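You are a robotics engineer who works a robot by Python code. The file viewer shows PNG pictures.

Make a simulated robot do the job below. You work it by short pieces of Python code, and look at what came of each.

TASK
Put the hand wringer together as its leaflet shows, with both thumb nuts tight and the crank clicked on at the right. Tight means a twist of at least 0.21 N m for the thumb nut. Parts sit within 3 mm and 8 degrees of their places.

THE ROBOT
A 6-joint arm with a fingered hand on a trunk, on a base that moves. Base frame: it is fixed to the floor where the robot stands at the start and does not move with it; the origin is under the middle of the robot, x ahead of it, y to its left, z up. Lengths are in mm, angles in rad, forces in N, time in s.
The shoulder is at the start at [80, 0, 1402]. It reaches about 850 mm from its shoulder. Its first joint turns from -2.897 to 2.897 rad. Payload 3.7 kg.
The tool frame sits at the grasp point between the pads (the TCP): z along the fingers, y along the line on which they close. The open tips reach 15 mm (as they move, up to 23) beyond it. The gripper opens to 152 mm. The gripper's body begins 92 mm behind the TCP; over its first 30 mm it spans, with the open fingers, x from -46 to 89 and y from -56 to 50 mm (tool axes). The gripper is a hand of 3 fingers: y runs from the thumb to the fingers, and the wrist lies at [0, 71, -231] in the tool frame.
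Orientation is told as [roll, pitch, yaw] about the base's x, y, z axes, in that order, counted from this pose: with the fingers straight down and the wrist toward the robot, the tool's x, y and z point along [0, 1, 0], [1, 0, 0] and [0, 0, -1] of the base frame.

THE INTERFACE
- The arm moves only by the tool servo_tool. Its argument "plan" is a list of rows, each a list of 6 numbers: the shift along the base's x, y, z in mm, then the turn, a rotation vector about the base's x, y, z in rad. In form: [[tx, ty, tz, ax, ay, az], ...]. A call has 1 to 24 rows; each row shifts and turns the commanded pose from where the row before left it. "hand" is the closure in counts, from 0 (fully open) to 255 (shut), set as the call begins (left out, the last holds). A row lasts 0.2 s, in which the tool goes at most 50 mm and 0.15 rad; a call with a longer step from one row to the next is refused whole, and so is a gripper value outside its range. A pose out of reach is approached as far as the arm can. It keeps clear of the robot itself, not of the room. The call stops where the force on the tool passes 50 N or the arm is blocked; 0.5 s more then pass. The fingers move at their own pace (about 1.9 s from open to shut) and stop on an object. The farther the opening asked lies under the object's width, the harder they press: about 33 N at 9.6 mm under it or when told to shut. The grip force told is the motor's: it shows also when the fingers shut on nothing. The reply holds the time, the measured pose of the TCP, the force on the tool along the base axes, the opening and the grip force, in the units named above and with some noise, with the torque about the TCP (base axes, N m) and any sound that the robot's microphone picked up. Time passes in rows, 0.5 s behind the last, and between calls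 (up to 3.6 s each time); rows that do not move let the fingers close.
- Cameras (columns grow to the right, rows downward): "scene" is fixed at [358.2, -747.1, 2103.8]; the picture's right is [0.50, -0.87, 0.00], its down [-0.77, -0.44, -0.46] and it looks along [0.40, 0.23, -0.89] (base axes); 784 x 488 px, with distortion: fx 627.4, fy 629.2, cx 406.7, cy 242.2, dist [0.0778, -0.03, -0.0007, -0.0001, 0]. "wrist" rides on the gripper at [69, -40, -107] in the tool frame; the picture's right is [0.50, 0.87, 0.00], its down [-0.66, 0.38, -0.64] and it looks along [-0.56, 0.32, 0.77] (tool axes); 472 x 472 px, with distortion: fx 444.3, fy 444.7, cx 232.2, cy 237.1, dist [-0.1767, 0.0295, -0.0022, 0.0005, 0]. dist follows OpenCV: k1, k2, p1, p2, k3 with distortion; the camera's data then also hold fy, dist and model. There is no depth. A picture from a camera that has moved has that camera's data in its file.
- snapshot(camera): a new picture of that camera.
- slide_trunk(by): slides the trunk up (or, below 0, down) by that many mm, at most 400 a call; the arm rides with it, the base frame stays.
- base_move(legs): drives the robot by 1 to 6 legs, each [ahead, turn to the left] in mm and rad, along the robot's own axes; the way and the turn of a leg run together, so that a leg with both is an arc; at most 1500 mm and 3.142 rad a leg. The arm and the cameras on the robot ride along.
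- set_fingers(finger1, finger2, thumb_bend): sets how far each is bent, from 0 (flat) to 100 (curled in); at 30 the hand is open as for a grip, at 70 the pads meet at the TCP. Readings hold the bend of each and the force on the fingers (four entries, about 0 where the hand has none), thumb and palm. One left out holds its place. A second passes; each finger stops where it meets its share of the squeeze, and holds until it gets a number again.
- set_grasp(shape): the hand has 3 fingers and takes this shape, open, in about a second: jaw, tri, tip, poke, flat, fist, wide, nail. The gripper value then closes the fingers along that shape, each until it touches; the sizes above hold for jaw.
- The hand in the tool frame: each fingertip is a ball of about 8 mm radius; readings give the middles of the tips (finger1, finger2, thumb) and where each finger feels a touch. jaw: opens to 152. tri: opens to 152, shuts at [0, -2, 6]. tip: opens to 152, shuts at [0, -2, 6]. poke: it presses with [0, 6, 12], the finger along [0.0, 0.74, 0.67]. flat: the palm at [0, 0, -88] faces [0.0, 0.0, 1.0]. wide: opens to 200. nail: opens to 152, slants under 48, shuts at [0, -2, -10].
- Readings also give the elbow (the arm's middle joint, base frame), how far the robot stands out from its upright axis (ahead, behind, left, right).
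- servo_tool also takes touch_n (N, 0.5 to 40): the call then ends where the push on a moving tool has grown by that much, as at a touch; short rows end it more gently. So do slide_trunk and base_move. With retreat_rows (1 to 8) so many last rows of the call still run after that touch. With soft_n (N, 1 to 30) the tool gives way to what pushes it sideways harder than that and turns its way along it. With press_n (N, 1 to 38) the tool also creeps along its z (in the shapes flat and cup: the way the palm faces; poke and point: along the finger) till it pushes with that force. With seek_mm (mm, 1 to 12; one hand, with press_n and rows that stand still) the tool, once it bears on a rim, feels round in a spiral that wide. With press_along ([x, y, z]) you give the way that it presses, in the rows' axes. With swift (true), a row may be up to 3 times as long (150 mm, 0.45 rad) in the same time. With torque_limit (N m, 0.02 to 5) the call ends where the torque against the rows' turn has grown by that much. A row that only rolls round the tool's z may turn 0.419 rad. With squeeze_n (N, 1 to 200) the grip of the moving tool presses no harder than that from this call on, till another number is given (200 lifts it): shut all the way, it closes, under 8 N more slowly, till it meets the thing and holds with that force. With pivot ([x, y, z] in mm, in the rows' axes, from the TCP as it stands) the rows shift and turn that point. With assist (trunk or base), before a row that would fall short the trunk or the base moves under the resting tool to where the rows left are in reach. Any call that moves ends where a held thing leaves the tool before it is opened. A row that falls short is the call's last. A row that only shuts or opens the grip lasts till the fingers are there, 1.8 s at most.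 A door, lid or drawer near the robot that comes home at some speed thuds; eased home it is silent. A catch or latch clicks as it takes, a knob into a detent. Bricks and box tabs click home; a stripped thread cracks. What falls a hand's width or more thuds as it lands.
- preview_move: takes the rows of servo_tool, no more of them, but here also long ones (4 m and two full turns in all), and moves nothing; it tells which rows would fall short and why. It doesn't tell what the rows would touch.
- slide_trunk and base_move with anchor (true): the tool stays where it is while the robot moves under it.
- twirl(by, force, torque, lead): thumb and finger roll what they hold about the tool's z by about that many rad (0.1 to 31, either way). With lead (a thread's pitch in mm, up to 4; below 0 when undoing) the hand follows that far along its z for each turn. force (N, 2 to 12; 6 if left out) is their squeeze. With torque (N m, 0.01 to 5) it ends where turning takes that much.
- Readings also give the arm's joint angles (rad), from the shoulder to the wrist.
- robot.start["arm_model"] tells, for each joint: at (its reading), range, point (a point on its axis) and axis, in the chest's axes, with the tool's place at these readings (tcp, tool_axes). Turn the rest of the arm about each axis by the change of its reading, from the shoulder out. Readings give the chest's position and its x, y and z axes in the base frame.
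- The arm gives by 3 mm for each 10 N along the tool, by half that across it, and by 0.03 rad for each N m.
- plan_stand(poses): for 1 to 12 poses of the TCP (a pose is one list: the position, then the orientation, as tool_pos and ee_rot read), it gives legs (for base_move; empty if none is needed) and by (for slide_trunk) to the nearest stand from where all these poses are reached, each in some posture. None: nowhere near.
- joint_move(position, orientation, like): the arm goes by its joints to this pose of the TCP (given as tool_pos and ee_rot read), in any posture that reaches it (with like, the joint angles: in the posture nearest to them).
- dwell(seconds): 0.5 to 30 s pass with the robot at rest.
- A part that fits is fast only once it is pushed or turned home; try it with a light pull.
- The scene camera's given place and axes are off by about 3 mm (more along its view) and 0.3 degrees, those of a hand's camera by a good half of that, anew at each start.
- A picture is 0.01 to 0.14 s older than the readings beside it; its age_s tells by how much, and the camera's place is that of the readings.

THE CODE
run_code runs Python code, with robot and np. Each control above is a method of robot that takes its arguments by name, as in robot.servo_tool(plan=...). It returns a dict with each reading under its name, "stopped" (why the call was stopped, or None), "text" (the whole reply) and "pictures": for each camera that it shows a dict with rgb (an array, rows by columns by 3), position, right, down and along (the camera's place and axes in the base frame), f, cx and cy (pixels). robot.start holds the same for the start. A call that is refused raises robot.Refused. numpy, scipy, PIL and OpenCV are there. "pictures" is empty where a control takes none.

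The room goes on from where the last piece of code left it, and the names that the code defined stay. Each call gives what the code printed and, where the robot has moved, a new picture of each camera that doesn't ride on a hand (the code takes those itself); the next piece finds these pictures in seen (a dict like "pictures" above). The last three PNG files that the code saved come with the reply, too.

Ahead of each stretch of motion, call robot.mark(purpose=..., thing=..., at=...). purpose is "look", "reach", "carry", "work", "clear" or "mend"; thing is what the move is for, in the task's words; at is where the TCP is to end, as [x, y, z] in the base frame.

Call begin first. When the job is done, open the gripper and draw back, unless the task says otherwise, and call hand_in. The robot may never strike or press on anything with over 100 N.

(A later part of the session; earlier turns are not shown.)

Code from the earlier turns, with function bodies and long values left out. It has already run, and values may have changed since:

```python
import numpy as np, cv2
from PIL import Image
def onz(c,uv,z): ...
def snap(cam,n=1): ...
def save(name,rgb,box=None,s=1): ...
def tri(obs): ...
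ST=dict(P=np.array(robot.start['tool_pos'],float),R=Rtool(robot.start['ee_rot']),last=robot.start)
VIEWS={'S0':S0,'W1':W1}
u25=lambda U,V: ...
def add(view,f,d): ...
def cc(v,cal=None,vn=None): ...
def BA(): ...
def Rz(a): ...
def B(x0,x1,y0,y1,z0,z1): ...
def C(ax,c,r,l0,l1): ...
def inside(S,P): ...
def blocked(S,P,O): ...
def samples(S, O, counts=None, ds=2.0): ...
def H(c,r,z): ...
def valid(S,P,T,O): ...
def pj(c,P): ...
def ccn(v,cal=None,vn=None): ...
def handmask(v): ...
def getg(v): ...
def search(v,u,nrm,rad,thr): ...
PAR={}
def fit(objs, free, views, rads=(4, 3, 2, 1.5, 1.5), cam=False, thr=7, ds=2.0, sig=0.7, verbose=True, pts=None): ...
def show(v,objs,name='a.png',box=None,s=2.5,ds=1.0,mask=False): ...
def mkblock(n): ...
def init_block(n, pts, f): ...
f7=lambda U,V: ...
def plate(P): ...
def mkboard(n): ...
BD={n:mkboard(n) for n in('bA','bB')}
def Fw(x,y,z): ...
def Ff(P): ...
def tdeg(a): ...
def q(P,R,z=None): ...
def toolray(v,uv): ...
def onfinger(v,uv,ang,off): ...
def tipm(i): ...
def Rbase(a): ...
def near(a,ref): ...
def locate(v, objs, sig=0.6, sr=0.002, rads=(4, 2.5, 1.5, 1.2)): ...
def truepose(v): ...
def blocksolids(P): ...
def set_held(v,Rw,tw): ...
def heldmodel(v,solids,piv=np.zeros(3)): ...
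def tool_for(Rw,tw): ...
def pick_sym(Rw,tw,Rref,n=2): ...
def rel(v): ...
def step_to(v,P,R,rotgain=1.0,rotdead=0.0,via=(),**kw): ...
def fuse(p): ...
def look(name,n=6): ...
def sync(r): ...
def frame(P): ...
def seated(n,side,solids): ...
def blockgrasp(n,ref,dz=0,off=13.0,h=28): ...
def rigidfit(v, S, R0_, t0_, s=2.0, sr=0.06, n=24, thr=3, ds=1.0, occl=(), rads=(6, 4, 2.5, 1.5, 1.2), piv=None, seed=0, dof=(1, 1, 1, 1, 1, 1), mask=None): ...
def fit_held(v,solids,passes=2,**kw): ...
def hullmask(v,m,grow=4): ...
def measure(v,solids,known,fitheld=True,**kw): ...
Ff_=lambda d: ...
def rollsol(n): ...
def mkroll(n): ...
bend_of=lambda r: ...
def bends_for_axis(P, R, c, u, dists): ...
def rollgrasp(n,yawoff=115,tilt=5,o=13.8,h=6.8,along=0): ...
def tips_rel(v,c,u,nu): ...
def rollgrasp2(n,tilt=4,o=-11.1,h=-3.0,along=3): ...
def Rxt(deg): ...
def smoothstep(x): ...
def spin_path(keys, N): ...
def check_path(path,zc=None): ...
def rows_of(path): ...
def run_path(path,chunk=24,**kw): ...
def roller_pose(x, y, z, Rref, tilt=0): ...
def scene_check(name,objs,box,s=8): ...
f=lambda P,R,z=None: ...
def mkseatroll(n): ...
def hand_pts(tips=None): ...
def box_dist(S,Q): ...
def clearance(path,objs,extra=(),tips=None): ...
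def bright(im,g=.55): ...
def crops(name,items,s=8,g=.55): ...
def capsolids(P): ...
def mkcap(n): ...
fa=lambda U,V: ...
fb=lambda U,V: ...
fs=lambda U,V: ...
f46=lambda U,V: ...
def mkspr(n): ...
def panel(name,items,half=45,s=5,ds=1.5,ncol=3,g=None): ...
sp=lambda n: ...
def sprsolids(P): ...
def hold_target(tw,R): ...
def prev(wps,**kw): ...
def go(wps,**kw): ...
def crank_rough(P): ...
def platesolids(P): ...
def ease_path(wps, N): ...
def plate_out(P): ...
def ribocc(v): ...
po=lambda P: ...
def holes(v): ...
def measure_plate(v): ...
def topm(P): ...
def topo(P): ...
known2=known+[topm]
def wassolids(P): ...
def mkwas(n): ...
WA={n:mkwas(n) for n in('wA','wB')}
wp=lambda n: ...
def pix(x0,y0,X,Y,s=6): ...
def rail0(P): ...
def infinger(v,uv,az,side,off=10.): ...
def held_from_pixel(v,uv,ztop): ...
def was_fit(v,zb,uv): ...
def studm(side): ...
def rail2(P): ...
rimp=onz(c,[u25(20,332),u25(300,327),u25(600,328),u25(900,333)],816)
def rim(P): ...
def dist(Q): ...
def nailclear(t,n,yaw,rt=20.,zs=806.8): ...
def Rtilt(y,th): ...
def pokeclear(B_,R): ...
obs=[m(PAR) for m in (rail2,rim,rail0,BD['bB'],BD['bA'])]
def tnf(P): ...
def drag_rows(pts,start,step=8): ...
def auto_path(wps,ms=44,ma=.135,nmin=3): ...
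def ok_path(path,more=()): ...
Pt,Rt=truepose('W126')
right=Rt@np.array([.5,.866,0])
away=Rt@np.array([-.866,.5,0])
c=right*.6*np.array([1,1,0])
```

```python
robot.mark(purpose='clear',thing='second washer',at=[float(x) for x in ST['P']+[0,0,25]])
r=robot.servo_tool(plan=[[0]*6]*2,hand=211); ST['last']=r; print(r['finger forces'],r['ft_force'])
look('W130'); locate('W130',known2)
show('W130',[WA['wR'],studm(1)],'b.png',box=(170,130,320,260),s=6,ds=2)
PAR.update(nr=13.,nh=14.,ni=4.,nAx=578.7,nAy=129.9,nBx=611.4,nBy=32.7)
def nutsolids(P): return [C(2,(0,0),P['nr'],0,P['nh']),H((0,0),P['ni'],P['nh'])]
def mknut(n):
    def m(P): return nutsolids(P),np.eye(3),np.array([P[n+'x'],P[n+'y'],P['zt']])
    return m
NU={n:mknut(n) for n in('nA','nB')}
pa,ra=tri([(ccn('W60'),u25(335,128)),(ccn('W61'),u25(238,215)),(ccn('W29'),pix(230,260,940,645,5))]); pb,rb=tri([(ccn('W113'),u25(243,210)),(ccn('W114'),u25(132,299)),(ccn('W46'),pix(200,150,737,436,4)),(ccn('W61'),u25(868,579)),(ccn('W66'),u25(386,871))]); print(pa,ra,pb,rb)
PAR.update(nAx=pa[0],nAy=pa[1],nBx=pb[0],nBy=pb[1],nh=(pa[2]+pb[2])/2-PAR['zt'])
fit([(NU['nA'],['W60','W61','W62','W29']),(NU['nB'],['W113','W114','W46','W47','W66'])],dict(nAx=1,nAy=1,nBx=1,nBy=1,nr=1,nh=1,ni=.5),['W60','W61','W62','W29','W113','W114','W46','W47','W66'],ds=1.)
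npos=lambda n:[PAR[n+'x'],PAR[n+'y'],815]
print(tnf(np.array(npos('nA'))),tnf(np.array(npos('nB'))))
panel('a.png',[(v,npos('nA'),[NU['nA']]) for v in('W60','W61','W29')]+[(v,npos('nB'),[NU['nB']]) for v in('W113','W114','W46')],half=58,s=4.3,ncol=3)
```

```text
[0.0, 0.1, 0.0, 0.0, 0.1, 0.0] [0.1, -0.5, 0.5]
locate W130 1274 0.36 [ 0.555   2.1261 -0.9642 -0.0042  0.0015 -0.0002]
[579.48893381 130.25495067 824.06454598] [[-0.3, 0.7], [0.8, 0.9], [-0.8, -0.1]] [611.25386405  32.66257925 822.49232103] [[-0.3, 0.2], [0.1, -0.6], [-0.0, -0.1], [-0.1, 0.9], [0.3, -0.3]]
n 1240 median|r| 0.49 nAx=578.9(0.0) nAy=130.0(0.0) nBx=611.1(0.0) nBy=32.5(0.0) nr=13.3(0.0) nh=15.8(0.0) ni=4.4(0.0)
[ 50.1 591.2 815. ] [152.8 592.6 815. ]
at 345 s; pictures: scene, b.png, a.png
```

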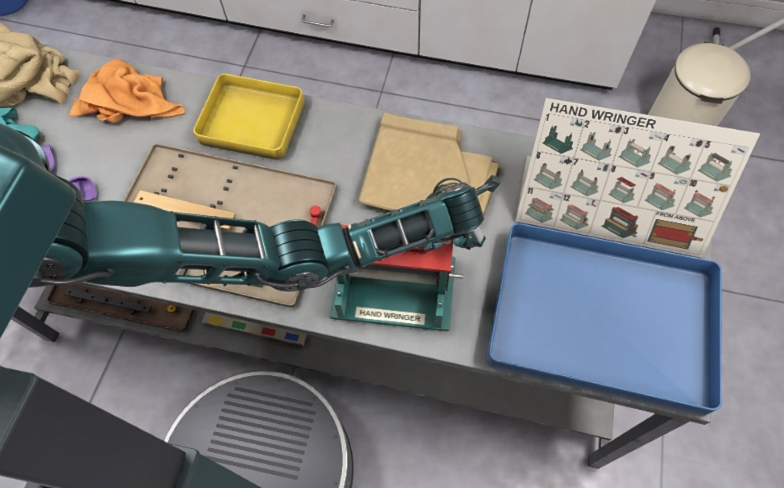

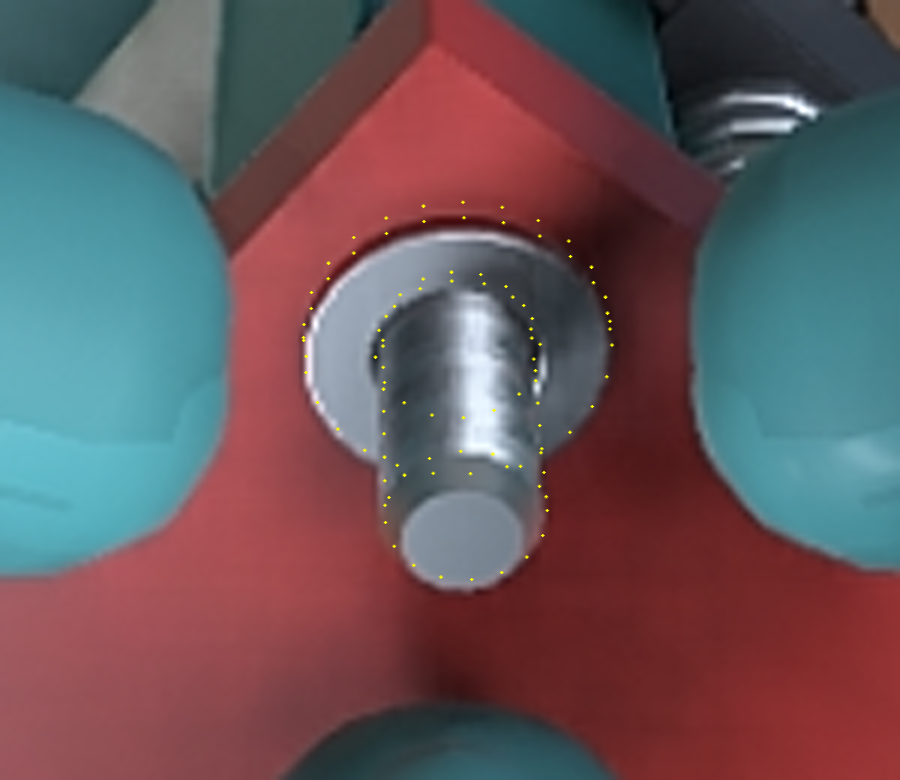

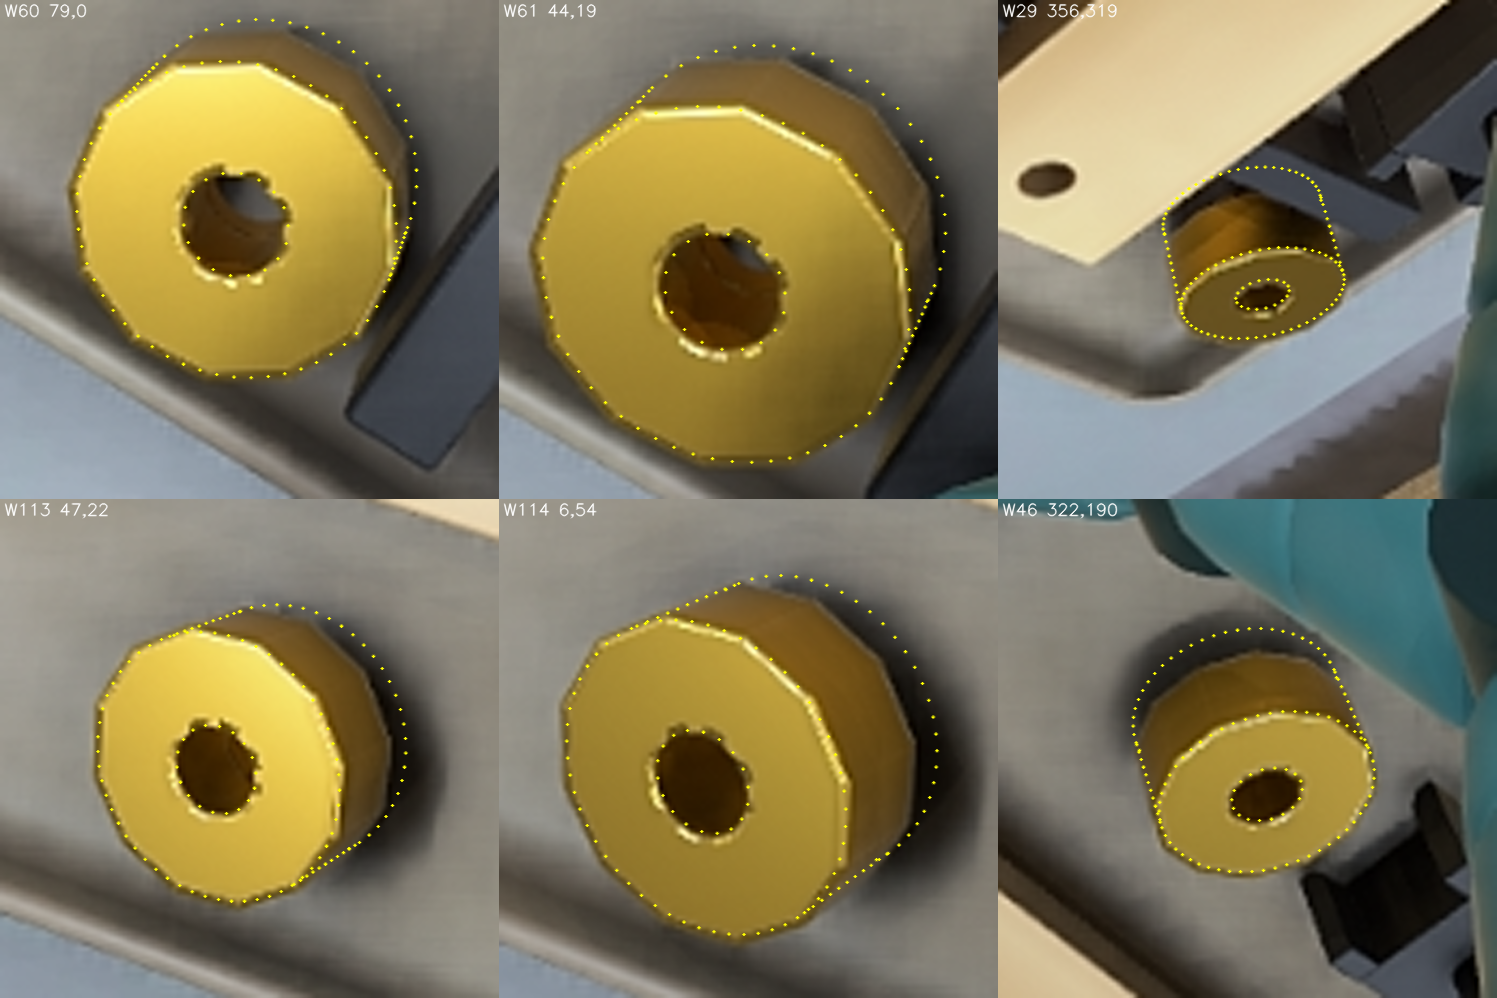

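```python
c=ccn('W60'); a=onz(c,[u25(400,243),u25(447,272),u25(575,0),u25(627,37)],818.6); print([tnf(x) for x in a])
e0=a[:2].mean(0); PAR.update(r1x=e0[0],r1y=e0[1],r1a=PAR['r2a'])
def rail1(P): return [B(0,190,-P['r2w'],P['r2w'],P['zt'],P['r2z'])],Rz(P['r1a']),np.array([P['r1x'],P['r1y'],0])
fit([(rail1,None),(BD['bB'],None),(BD['bA'],None)],dict(r1x=2,r1y=2,r1a=.01),['W60','W61','W66','W29','W46'],ds=1.5)
print('nutA from rail1',Rz(PAR['r1a']).T@(np.array(npos('nA'))-[PAR['r1x'],PAR['r1y'],0]))
def rimline(dn,z):
    def m(P): return [B(-400,200,-dn-.01,-dn,z-.01,z)],Rz(ra),np.array([rimp[2][0],rimp[2][1],0])
    return m
ra=np.arctan2((rimp[-1]-rimp[0])[1],(rimp[-1]-rimp[0])[0])
print('nuts from rim line',[(Rz(ra).T@(np.array(npos(n))-rimp[2])).round(1) for n in NU])
show('W61',[rim,rail1],'a.png',box=(0,20,240,200),s=5,ds=2)
show('W114',[rim,rail2],'b.png',box=(0,60,240,260),s=5,ds=2)
show('W66',[rim,rail1],'c.png',box=(0,60,240,472),s=3.2,ds=3)
```

```text
[array([ 66.8, 579.8, 818.6]), array([ 75.3, 579.8, 818.6]), array([ 68.6, 624.2, 818.6]), array([ 77.3, 624.2, 818.6])]
n 2091 median|r| 0.14 r1x=573.9(0.1) r1y=106.8(0.0) r1a=0.2751(0.0005)
nutA from rail1 [ 11.08111114  20.98219801 815.        ]
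nuts from rim line [array([-317. ,   19.3,   -1. ]), array([-214.3,   23.2,   -1. ])]
at 345 s; pictures: a.png, b.png, c.png
```

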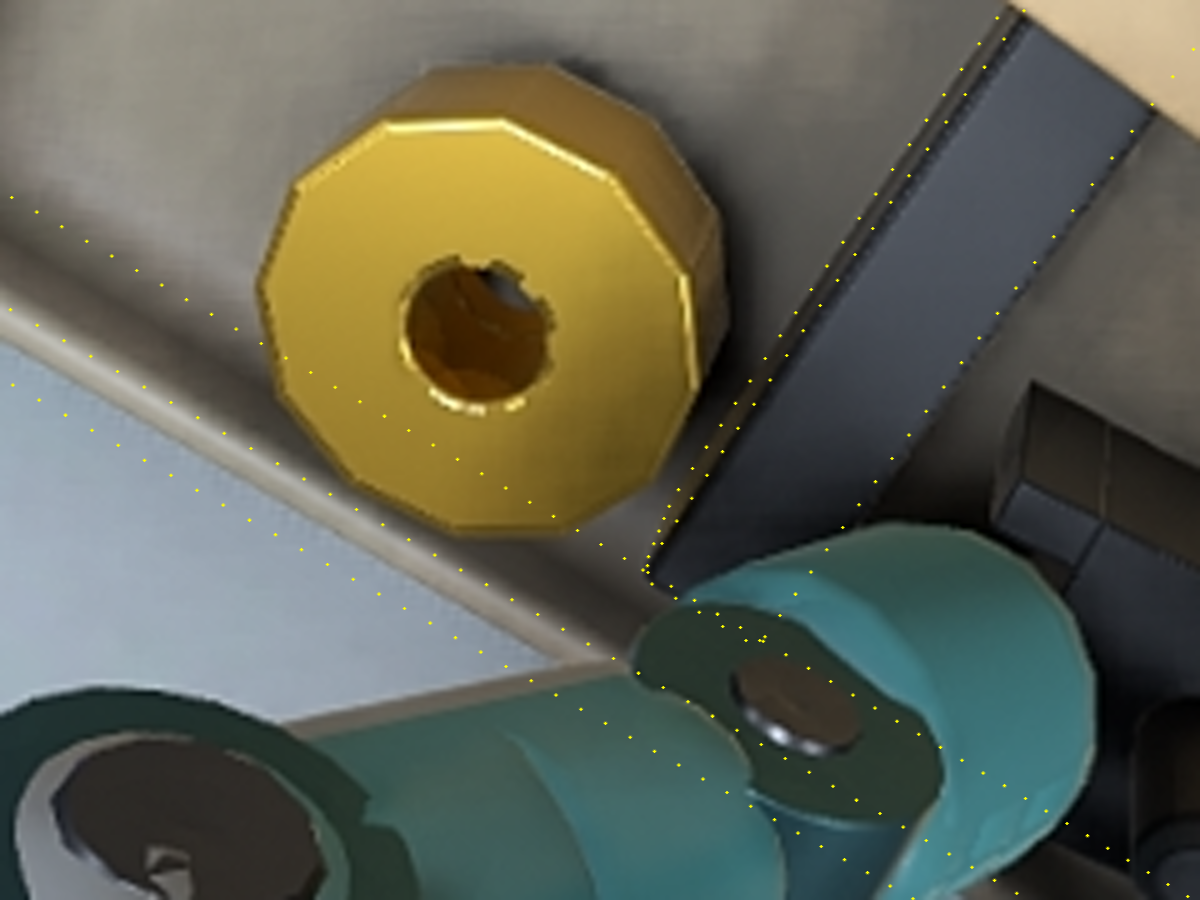

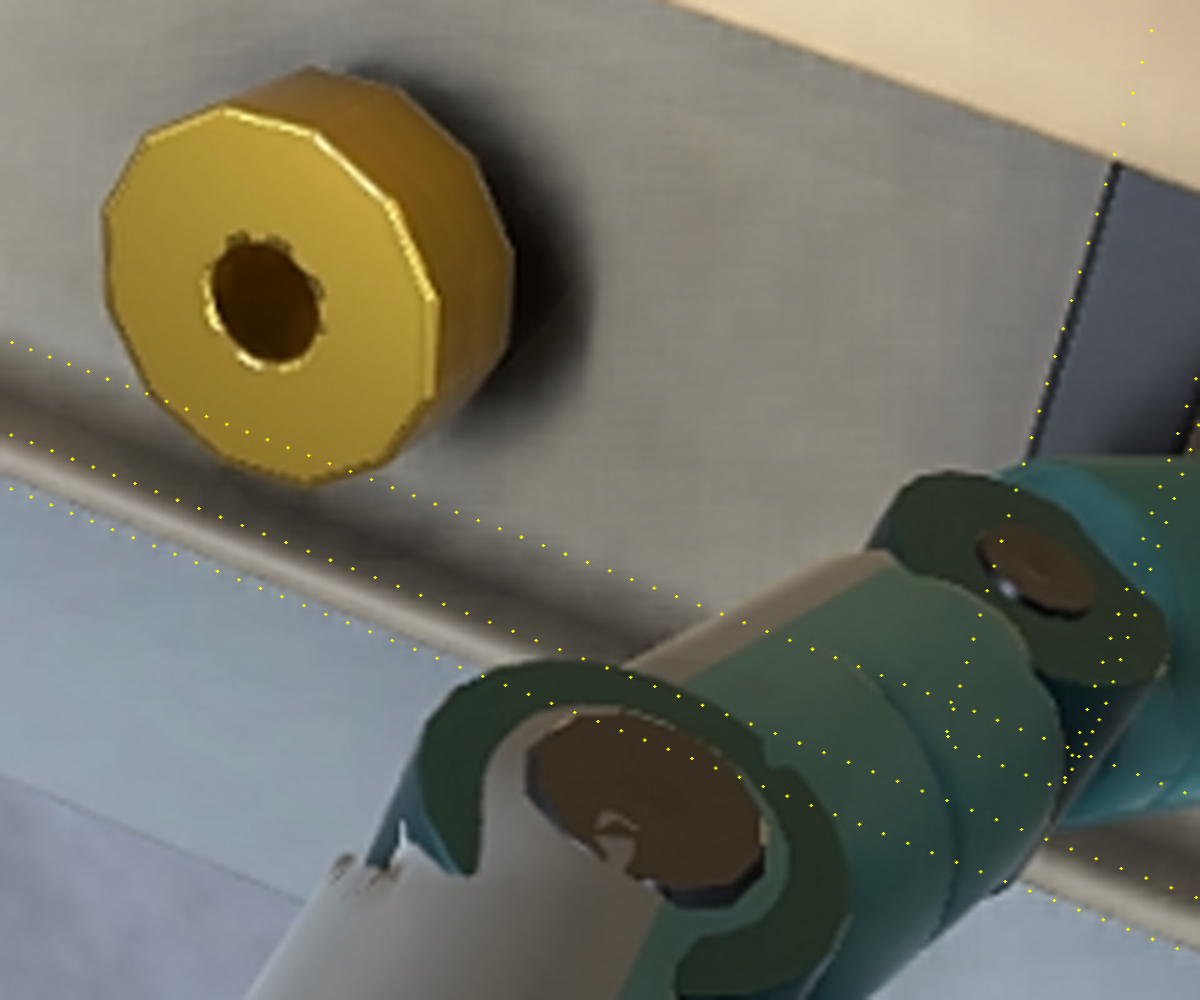

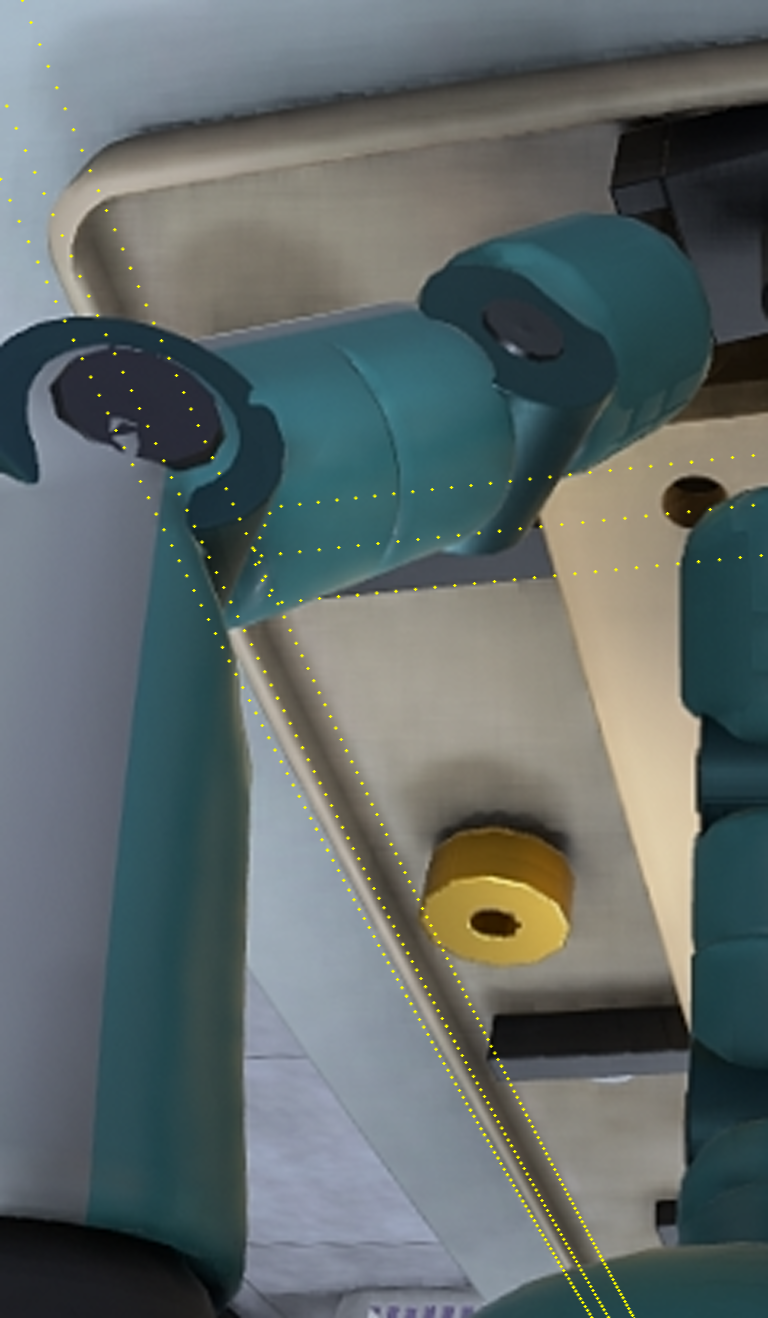

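```python
import inspect
print(ST.keys())
print({k:(np.round(v,2) if isinstance(v,np.ndarray) else v) for k,v in ST.items() if k!='last'})
print(ST['last']['text'])
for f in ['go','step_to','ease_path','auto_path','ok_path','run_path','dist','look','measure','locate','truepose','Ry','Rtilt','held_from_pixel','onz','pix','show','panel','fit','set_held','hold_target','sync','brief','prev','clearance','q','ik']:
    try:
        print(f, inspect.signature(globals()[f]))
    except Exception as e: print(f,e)
print(NU)
print(nutsolids)
print(len(obs))
import os
print(os.getcwd()); print(sorted(os.listdir('.'))[:400])
```

```text
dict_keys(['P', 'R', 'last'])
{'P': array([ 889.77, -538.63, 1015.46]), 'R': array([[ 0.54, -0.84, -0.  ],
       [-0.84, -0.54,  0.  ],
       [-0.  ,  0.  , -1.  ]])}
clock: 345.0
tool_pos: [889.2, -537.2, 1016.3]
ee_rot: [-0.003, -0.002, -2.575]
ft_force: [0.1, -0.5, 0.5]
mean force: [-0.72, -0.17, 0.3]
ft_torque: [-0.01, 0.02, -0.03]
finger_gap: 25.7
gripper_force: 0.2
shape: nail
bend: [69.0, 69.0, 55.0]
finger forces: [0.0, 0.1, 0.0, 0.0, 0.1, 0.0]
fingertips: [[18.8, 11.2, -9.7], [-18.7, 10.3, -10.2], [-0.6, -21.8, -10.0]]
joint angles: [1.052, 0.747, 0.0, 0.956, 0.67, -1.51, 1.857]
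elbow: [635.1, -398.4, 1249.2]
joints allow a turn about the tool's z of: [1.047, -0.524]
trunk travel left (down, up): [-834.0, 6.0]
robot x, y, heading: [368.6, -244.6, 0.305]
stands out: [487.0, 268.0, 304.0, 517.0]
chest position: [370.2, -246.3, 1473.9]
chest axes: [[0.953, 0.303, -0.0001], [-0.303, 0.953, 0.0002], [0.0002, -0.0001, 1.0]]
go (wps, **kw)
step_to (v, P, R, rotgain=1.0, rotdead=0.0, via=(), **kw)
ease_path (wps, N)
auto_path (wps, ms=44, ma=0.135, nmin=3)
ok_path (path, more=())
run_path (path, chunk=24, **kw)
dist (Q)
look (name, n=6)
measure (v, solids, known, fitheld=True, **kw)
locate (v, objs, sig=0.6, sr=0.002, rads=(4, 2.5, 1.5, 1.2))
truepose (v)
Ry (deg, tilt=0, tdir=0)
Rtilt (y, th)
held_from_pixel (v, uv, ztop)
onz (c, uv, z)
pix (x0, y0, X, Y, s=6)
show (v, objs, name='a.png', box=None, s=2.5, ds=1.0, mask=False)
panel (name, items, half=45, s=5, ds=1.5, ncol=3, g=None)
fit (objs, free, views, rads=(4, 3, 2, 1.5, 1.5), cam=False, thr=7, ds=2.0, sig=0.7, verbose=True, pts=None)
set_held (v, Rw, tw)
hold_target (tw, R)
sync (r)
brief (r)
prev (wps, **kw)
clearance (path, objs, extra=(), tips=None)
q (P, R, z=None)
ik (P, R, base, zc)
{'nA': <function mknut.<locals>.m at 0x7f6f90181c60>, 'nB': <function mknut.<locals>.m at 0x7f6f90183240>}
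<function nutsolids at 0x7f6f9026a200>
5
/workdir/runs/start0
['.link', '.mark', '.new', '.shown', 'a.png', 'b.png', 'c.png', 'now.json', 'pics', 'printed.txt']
at 345 s; pictures: none, as the robot has not moved
```

```python
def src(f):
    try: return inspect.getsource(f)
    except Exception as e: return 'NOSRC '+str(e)
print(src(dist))
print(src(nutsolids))
print(PAR['nA'],PAR['nB'])
print([k for k in PAR.keys()])
for k in ['bA','bB','rail1','rail2','rim','rail0']:
    print(k,PAR.get(k))
print(sorted(os.listdir('pics'))[-20:])
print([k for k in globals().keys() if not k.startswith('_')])
```

```text
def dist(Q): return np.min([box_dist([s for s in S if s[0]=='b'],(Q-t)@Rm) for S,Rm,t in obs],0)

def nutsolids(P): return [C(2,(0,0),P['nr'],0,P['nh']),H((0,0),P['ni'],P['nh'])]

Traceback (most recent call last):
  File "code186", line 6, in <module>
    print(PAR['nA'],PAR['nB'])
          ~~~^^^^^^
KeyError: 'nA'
at 345 s; pictures: none, as the robot has not moved
```

```python
print({k:(round(float(v),2) if np.isscalar(v) else v) for k,v in PAR.items()})
print(sorted(os.listdir('pics'))[-10:])
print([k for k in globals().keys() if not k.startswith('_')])
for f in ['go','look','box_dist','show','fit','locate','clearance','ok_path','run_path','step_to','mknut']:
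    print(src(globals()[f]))
```

```text
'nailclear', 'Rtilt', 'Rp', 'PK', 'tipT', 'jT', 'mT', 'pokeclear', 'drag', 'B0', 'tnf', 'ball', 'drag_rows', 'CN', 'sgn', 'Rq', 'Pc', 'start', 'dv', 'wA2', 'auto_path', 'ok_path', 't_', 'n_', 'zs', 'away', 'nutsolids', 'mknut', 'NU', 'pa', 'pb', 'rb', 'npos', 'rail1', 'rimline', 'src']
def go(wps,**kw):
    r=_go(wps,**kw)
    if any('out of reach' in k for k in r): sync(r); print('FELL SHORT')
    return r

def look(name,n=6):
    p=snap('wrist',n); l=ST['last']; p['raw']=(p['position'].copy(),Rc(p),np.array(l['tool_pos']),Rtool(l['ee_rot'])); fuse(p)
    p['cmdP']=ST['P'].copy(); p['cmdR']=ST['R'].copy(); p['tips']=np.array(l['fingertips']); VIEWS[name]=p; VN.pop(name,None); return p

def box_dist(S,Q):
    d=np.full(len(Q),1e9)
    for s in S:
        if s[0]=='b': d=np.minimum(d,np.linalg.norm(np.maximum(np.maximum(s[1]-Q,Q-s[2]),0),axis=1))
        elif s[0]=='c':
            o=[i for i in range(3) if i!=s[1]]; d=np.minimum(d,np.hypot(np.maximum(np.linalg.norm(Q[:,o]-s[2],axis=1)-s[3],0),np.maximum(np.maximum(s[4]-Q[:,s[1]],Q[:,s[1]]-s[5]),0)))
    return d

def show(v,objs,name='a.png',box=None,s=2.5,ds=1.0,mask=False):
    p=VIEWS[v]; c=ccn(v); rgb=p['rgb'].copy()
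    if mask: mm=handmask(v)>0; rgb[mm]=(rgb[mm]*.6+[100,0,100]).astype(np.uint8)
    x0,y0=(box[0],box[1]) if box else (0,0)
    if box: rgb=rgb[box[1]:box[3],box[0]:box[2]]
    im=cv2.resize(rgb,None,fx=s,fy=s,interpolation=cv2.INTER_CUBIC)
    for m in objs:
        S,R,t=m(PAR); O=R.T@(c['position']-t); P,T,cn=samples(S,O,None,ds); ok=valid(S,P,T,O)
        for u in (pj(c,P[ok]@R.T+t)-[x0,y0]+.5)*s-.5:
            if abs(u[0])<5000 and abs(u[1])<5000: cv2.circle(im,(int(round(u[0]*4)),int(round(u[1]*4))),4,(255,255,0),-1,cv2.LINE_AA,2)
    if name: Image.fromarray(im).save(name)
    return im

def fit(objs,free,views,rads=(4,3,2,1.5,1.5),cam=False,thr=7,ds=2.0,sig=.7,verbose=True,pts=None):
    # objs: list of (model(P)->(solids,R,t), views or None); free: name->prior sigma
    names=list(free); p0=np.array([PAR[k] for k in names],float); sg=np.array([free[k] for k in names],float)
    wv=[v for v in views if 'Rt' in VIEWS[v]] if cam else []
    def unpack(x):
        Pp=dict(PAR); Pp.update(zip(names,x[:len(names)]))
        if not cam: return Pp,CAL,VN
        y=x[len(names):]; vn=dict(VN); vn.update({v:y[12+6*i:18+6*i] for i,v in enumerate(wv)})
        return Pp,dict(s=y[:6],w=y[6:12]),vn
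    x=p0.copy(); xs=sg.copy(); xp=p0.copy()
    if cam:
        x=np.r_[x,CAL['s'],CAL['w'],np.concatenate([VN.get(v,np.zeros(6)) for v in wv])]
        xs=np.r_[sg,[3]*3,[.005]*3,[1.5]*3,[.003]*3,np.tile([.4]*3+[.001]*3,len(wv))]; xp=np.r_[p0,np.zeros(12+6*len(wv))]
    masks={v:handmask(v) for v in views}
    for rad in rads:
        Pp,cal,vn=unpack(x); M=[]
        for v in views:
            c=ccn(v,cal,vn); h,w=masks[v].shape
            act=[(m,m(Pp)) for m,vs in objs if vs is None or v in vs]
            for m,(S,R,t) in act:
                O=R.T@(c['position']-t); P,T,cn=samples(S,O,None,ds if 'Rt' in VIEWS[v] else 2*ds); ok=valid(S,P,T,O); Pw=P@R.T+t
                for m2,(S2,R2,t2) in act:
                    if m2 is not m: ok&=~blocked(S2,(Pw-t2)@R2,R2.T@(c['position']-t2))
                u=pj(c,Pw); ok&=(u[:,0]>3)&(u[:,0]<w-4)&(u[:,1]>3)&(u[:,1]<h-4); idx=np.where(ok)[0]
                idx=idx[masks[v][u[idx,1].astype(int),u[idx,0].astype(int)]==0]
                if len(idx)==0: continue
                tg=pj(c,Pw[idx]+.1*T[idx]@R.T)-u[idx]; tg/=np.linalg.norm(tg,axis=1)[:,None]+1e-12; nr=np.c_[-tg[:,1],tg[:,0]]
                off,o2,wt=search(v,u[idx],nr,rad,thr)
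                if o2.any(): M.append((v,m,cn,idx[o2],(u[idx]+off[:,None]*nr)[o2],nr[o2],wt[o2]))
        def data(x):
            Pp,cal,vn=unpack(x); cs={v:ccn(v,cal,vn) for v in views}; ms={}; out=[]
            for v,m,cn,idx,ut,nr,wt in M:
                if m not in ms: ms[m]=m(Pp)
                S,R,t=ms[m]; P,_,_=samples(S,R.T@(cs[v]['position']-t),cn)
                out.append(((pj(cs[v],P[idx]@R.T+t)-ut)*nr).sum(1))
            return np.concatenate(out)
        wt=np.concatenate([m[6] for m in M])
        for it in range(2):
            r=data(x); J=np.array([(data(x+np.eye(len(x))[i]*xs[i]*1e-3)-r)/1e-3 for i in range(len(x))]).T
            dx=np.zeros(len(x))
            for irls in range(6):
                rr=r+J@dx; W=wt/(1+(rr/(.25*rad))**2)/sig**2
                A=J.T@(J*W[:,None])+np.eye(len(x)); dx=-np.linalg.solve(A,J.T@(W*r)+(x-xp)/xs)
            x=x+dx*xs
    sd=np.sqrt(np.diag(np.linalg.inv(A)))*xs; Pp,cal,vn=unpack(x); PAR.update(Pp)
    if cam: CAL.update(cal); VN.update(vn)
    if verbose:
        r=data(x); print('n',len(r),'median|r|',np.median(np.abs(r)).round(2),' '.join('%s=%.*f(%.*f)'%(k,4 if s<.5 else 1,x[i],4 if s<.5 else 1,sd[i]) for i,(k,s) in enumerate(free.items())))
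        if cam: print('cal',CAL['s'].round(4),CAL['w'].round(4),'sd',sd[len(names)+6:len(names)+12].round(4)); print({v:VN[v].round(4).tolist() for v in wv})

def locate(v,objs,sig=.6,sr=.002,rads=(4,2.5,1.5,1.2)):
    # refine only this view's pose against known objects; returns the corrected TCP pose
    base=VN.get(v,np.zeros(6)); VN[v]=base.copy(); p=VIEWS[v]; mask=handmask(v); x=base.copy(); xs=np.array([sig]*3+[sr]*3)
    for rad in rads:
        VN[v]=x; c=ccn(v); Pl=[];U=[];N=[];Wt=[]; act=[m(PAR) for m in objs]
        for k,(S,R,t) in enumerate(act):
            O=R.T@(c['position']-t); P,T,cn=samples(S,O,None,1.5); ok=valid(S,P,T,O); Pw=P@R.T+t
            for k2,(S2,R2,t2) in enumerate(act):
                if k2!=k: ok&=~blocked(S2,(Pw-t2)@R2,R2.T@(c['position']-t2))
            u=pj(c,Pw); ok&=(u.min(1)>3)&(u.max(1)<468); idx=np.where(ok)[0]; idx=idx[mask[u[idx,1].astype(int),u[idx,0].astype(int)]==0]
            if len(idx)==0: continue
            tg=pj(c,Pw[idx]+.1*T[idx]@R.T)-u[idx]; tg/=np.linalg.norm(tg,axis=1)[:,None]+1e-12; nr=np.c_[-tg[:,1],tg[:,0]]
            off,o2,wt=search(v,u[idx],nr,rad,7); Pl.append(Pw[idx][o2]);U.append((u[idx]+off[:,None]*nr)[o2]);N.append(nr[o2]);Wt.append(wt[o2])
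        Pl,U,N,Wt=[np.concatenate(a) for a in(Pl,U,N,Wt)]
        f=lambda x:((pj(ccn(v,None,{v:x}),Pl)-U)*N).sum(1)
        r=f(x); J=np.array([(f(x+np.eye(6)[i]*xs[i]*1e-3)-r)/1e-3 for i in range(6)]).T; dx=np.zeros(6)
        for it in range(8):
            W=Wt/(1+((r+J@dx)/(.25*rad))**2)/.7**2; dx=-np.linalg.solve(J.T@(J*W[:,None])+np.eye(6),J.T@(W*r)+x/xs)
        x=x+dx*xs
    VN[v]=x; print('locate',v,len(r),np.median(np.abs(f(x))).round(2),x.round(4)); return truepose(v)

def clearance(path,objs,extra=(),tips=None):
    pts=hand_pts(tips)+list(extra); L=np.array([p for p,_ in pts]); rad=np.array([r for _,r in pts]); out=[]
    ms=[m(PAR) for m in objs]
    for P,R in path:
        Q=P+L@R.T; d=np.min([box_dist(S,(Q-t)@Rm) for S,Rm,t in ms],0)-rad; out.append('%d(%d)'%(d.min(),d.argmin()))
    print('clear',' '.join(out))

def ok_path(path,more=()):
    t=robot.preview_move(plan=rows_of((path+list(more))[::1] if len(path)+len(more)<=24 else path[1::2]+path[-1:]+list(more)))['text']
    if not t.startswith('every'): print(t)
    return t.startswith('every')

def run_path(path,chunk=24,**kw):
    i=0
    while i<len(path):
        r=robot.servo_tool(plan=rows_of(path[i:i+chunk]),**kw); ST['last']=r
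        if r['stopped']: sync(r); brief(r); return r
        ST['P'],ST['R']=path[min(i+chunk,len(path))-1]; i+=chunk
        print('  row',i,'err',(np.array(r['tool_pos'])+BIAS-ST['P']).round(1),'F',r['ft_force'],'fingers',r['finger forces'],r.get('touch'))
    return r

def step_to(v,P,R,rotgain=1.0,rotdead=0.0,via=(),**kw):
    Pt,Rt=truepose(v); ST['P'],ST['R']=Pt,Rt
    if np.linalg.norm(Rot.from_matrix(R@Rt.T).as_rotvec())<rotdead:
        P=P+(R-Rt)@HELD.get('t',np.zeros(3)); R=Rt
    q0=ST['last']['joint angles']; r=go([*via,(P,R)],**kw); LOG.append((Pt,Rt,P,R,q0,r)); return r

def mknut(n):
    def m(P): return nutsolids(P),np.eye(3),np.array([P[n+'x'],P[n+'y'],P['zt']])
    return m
at 345 s; pictures: none, as the robot has not moved
```

```python
print(', '.join('%s=%.2f'%(k,float(v)) for k,v in PAR.items() if np.isscalar(v)))
for v in VIEWS:
    p=VIEWS[v]
    if v.startswith('W'):
        c=ccn(v)
        out=[]
        for n in ['nA','nB']:
            S,R,t=NU[n](PAR)
            d=(t-c['position'])
            u=pj(c,(t+[0,0,15])[None])[0]
            if 0<u[0]<472 and 0<u[1]<472 and d@c['along']>0 and np.linalg.norm(d)<420: out.append((n,u.round(),round(np.linalg.norm(d))))
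        if out: print(v,out)
```

```text
fx=824.24, fy=-451.04, fa=-1.16, X=105.12, hw=6.83, g=13.58, po=37.99, sl=85.72, bx=128.82, by=87.15, zb=815.93, zs=862.79, zp=999.13, zh=889.03, zpin=902.25, zst=1024.26, py=63.16, pr=2.68, sy=26.13, sr=3.89, zt=806.82, kw=11.68, kc=12.84, kf=18.93, kg=7.70, kh=44.12, kn=5.74, knz=33.09, Cx=696.72, Cy=-253.47, Ca=1.56, Bx=772.76, By=-232.73, Ba=0.15, Ax=951.41, Ay=-181.61, Aa=-1.33, Dx=644.00, Dy=-83.96, Da=-1.06, px=817.93, py_=-137.87, pa=0.05, pl=118.03, pw=37.95, pt=8.65, rl=53.72, rw=7.14, rh=26.47, phx=105.13, phy=26.05, phr=4.34, bAx=746.70, bAy=67.92, bAa=-1.32, bAhy=0.05, bBx=664.16, bBy=35.42, bBa=-1.30, bBhy=0.24, ol=118.31, ow=20.98, ot=7.38, ohx=105.22, ohr=3.69, zo=826.75, kch=2.00, h0=0.00, h1=0.00, h2=0.00, h3=0.00, h4=0.00, h5=0.00, tp=0.86, tl=3.54, R1dx=0.54, R1dy=-0.03, R1z=863.36, L1dx=-0.77, L1dy=-0.13, L1z=863.89, rr=21.94, rb=91.09, rs=4.23, re=124.02, rew=146.27, zr=828.94, wrx=808.69, wry=88.87, wra=-1.28, grx=866.42, gry=104.40, gra=-1.30, wsa=0.00, wsx=0.93, wsy=0.72, wsz=902.03, R2dx=0.00, R2dy=0.30, R2z=907.70, L2dx=-0.90, L2dy=0.50, L2z=907.70, gsa=0.00, gsx=0.00, gsy=0.30, gsz=945.50, cAx=642.10, cAy=174.36, cAa=-4.32, cBx=594.99, cBy=80.45, cBa=-2.75, cw=11.62, cc=12.89, cf=19.05, cg=7.74, ch=15.79, cpr=3.77, cph=30.85, cLdx=0.00, cLdy=0.00, cLz=951.70, cRdx=0.00, cRdy=0.00, cRz=951.70, sAx=735.96, sAy=-248.86, sBx=669.36, sBy=-209.03, spr=8.30, spi=6.50, sph=28.80, sLdx=0.50, sLdy=1.40, sLz=967.50, sRdx=0.00, sRdy=1.00, sRz=967.50, tpx=0.08, tpy=0.03, tpz=999.20, tpa=-0.00, wo=8.03, wi=4.30, wt=1.49, wBx=677.59, wBy=-173.60, wBz=814.87, wAx=706.23, wAy=-117.30, wAz=806.80, r0x=669.96, r0y=-152.11, r0a=-1.28, r0l=44.58, r0w=3.81, r0z=813.96, wLx=758.73, wLy=-364.79, wLz=1007.85, wRx=889.75, wRy=-537.30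, wRz=1007.85, r2x=611.34, r2y=-28.85, r2a=0.28, r2w=4.58, r2z=818.57, nr=13.29, nh=15.77, ni=4.36, nAx=578.89, nAy=130.04, nBx=611.11, nBy=32.45, r1x=573.92, r1y=106.84, r1a=0.28
W29 [('nA', array([417., 386.]), 344)]
W30 [('nA', array([420., 429.]), 327)]
W31 [('nA', array([425., 455.]), 320)]
W32 [('nA', array([424., 452.]), 321)]
W33 [('nA', array([414., 417.]), 332)]
W46 [('nB', array([384., 257.]), 252)]
W47 [('nB', array([405., 309.]), 229)]
W48 [('nB', array([405., 308.]), 229)]
W52 [('nA', array([457., 415.]), 383)]
W56 [('nA', array([466., 384.]), 399)]
W60 [('nA', array([134.,  51.]), 183), ('nB', array([349., 186.]), 209)]
W61 [('nA', array([97., 86.]), 158), ('nB', array([346., 232.]), 185)]
W62 [('nA', array([97., 86.]), 155), ('nB', array([350., 235.]), 183)]
W66 [('nA', array([ 87., 207.]), 212), ('nB', array([154., 347.]), 276)]
W67 [('nA', array([ 65., 243.]), 195), ('nB', array([144., 382.]), 262)]
W68 [('nA', array([ 64., 241.]), 192), ('nB', array([144., 383.]), 260)]
W69 [('nA', array([ 78., 201.]), 212), ('nB', array([148., 343.]), 275)]
W79 [('nB', array([ 28., 329.]), 393)]
W113 [('nB', array([98., 84.]), 212)]
W114 [('nB', array([ 54., 119.]), 179)]
W115 [('nB', array([ 18., 124.]), 173)]
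W120 [('nB', array([ 48., 342.]), 297)]
W121 [('nB', array([ 50., 421.]), 274)]
W122 [('nB', array([ 46., 448.]), 266)]
W123 [('nB', array([ 46., 451.]), 265)]
W124 [('nB', array([ 57., 400.]), 279)]
at 345 s; pictures: none, as the robot has not moved
```

```python
save('a.png',bright(VIEWS['W61']['rgb']),None,2) if False else None
im=np.hstack([cv2.resize(VIEWS[v]['rgb'],None,fx=1.8,fy=1.8,interpolation=cv2.INTER_CUBIC) for v in ['W61','W60']])
Image.fromarray(im).save('a.png')
im=np.hstack([cv2.resize(VIEWS[v]['rgb'],None,fx=1.8,fy=1.8,interpolation=cv2.INTER_CUBIC) for v in ['W67','W47']])
Image.fromarray(im).save('b.png')
p=snap('scene',4)
Image.fromarray(cv2.resize(p['rgb'],None,fx=2,fy=2,interpolation=cv2.INTER_CUBIC)).save('c.png')
```

```text
at 345 s; pictures: a.png, b.png, c.png
```

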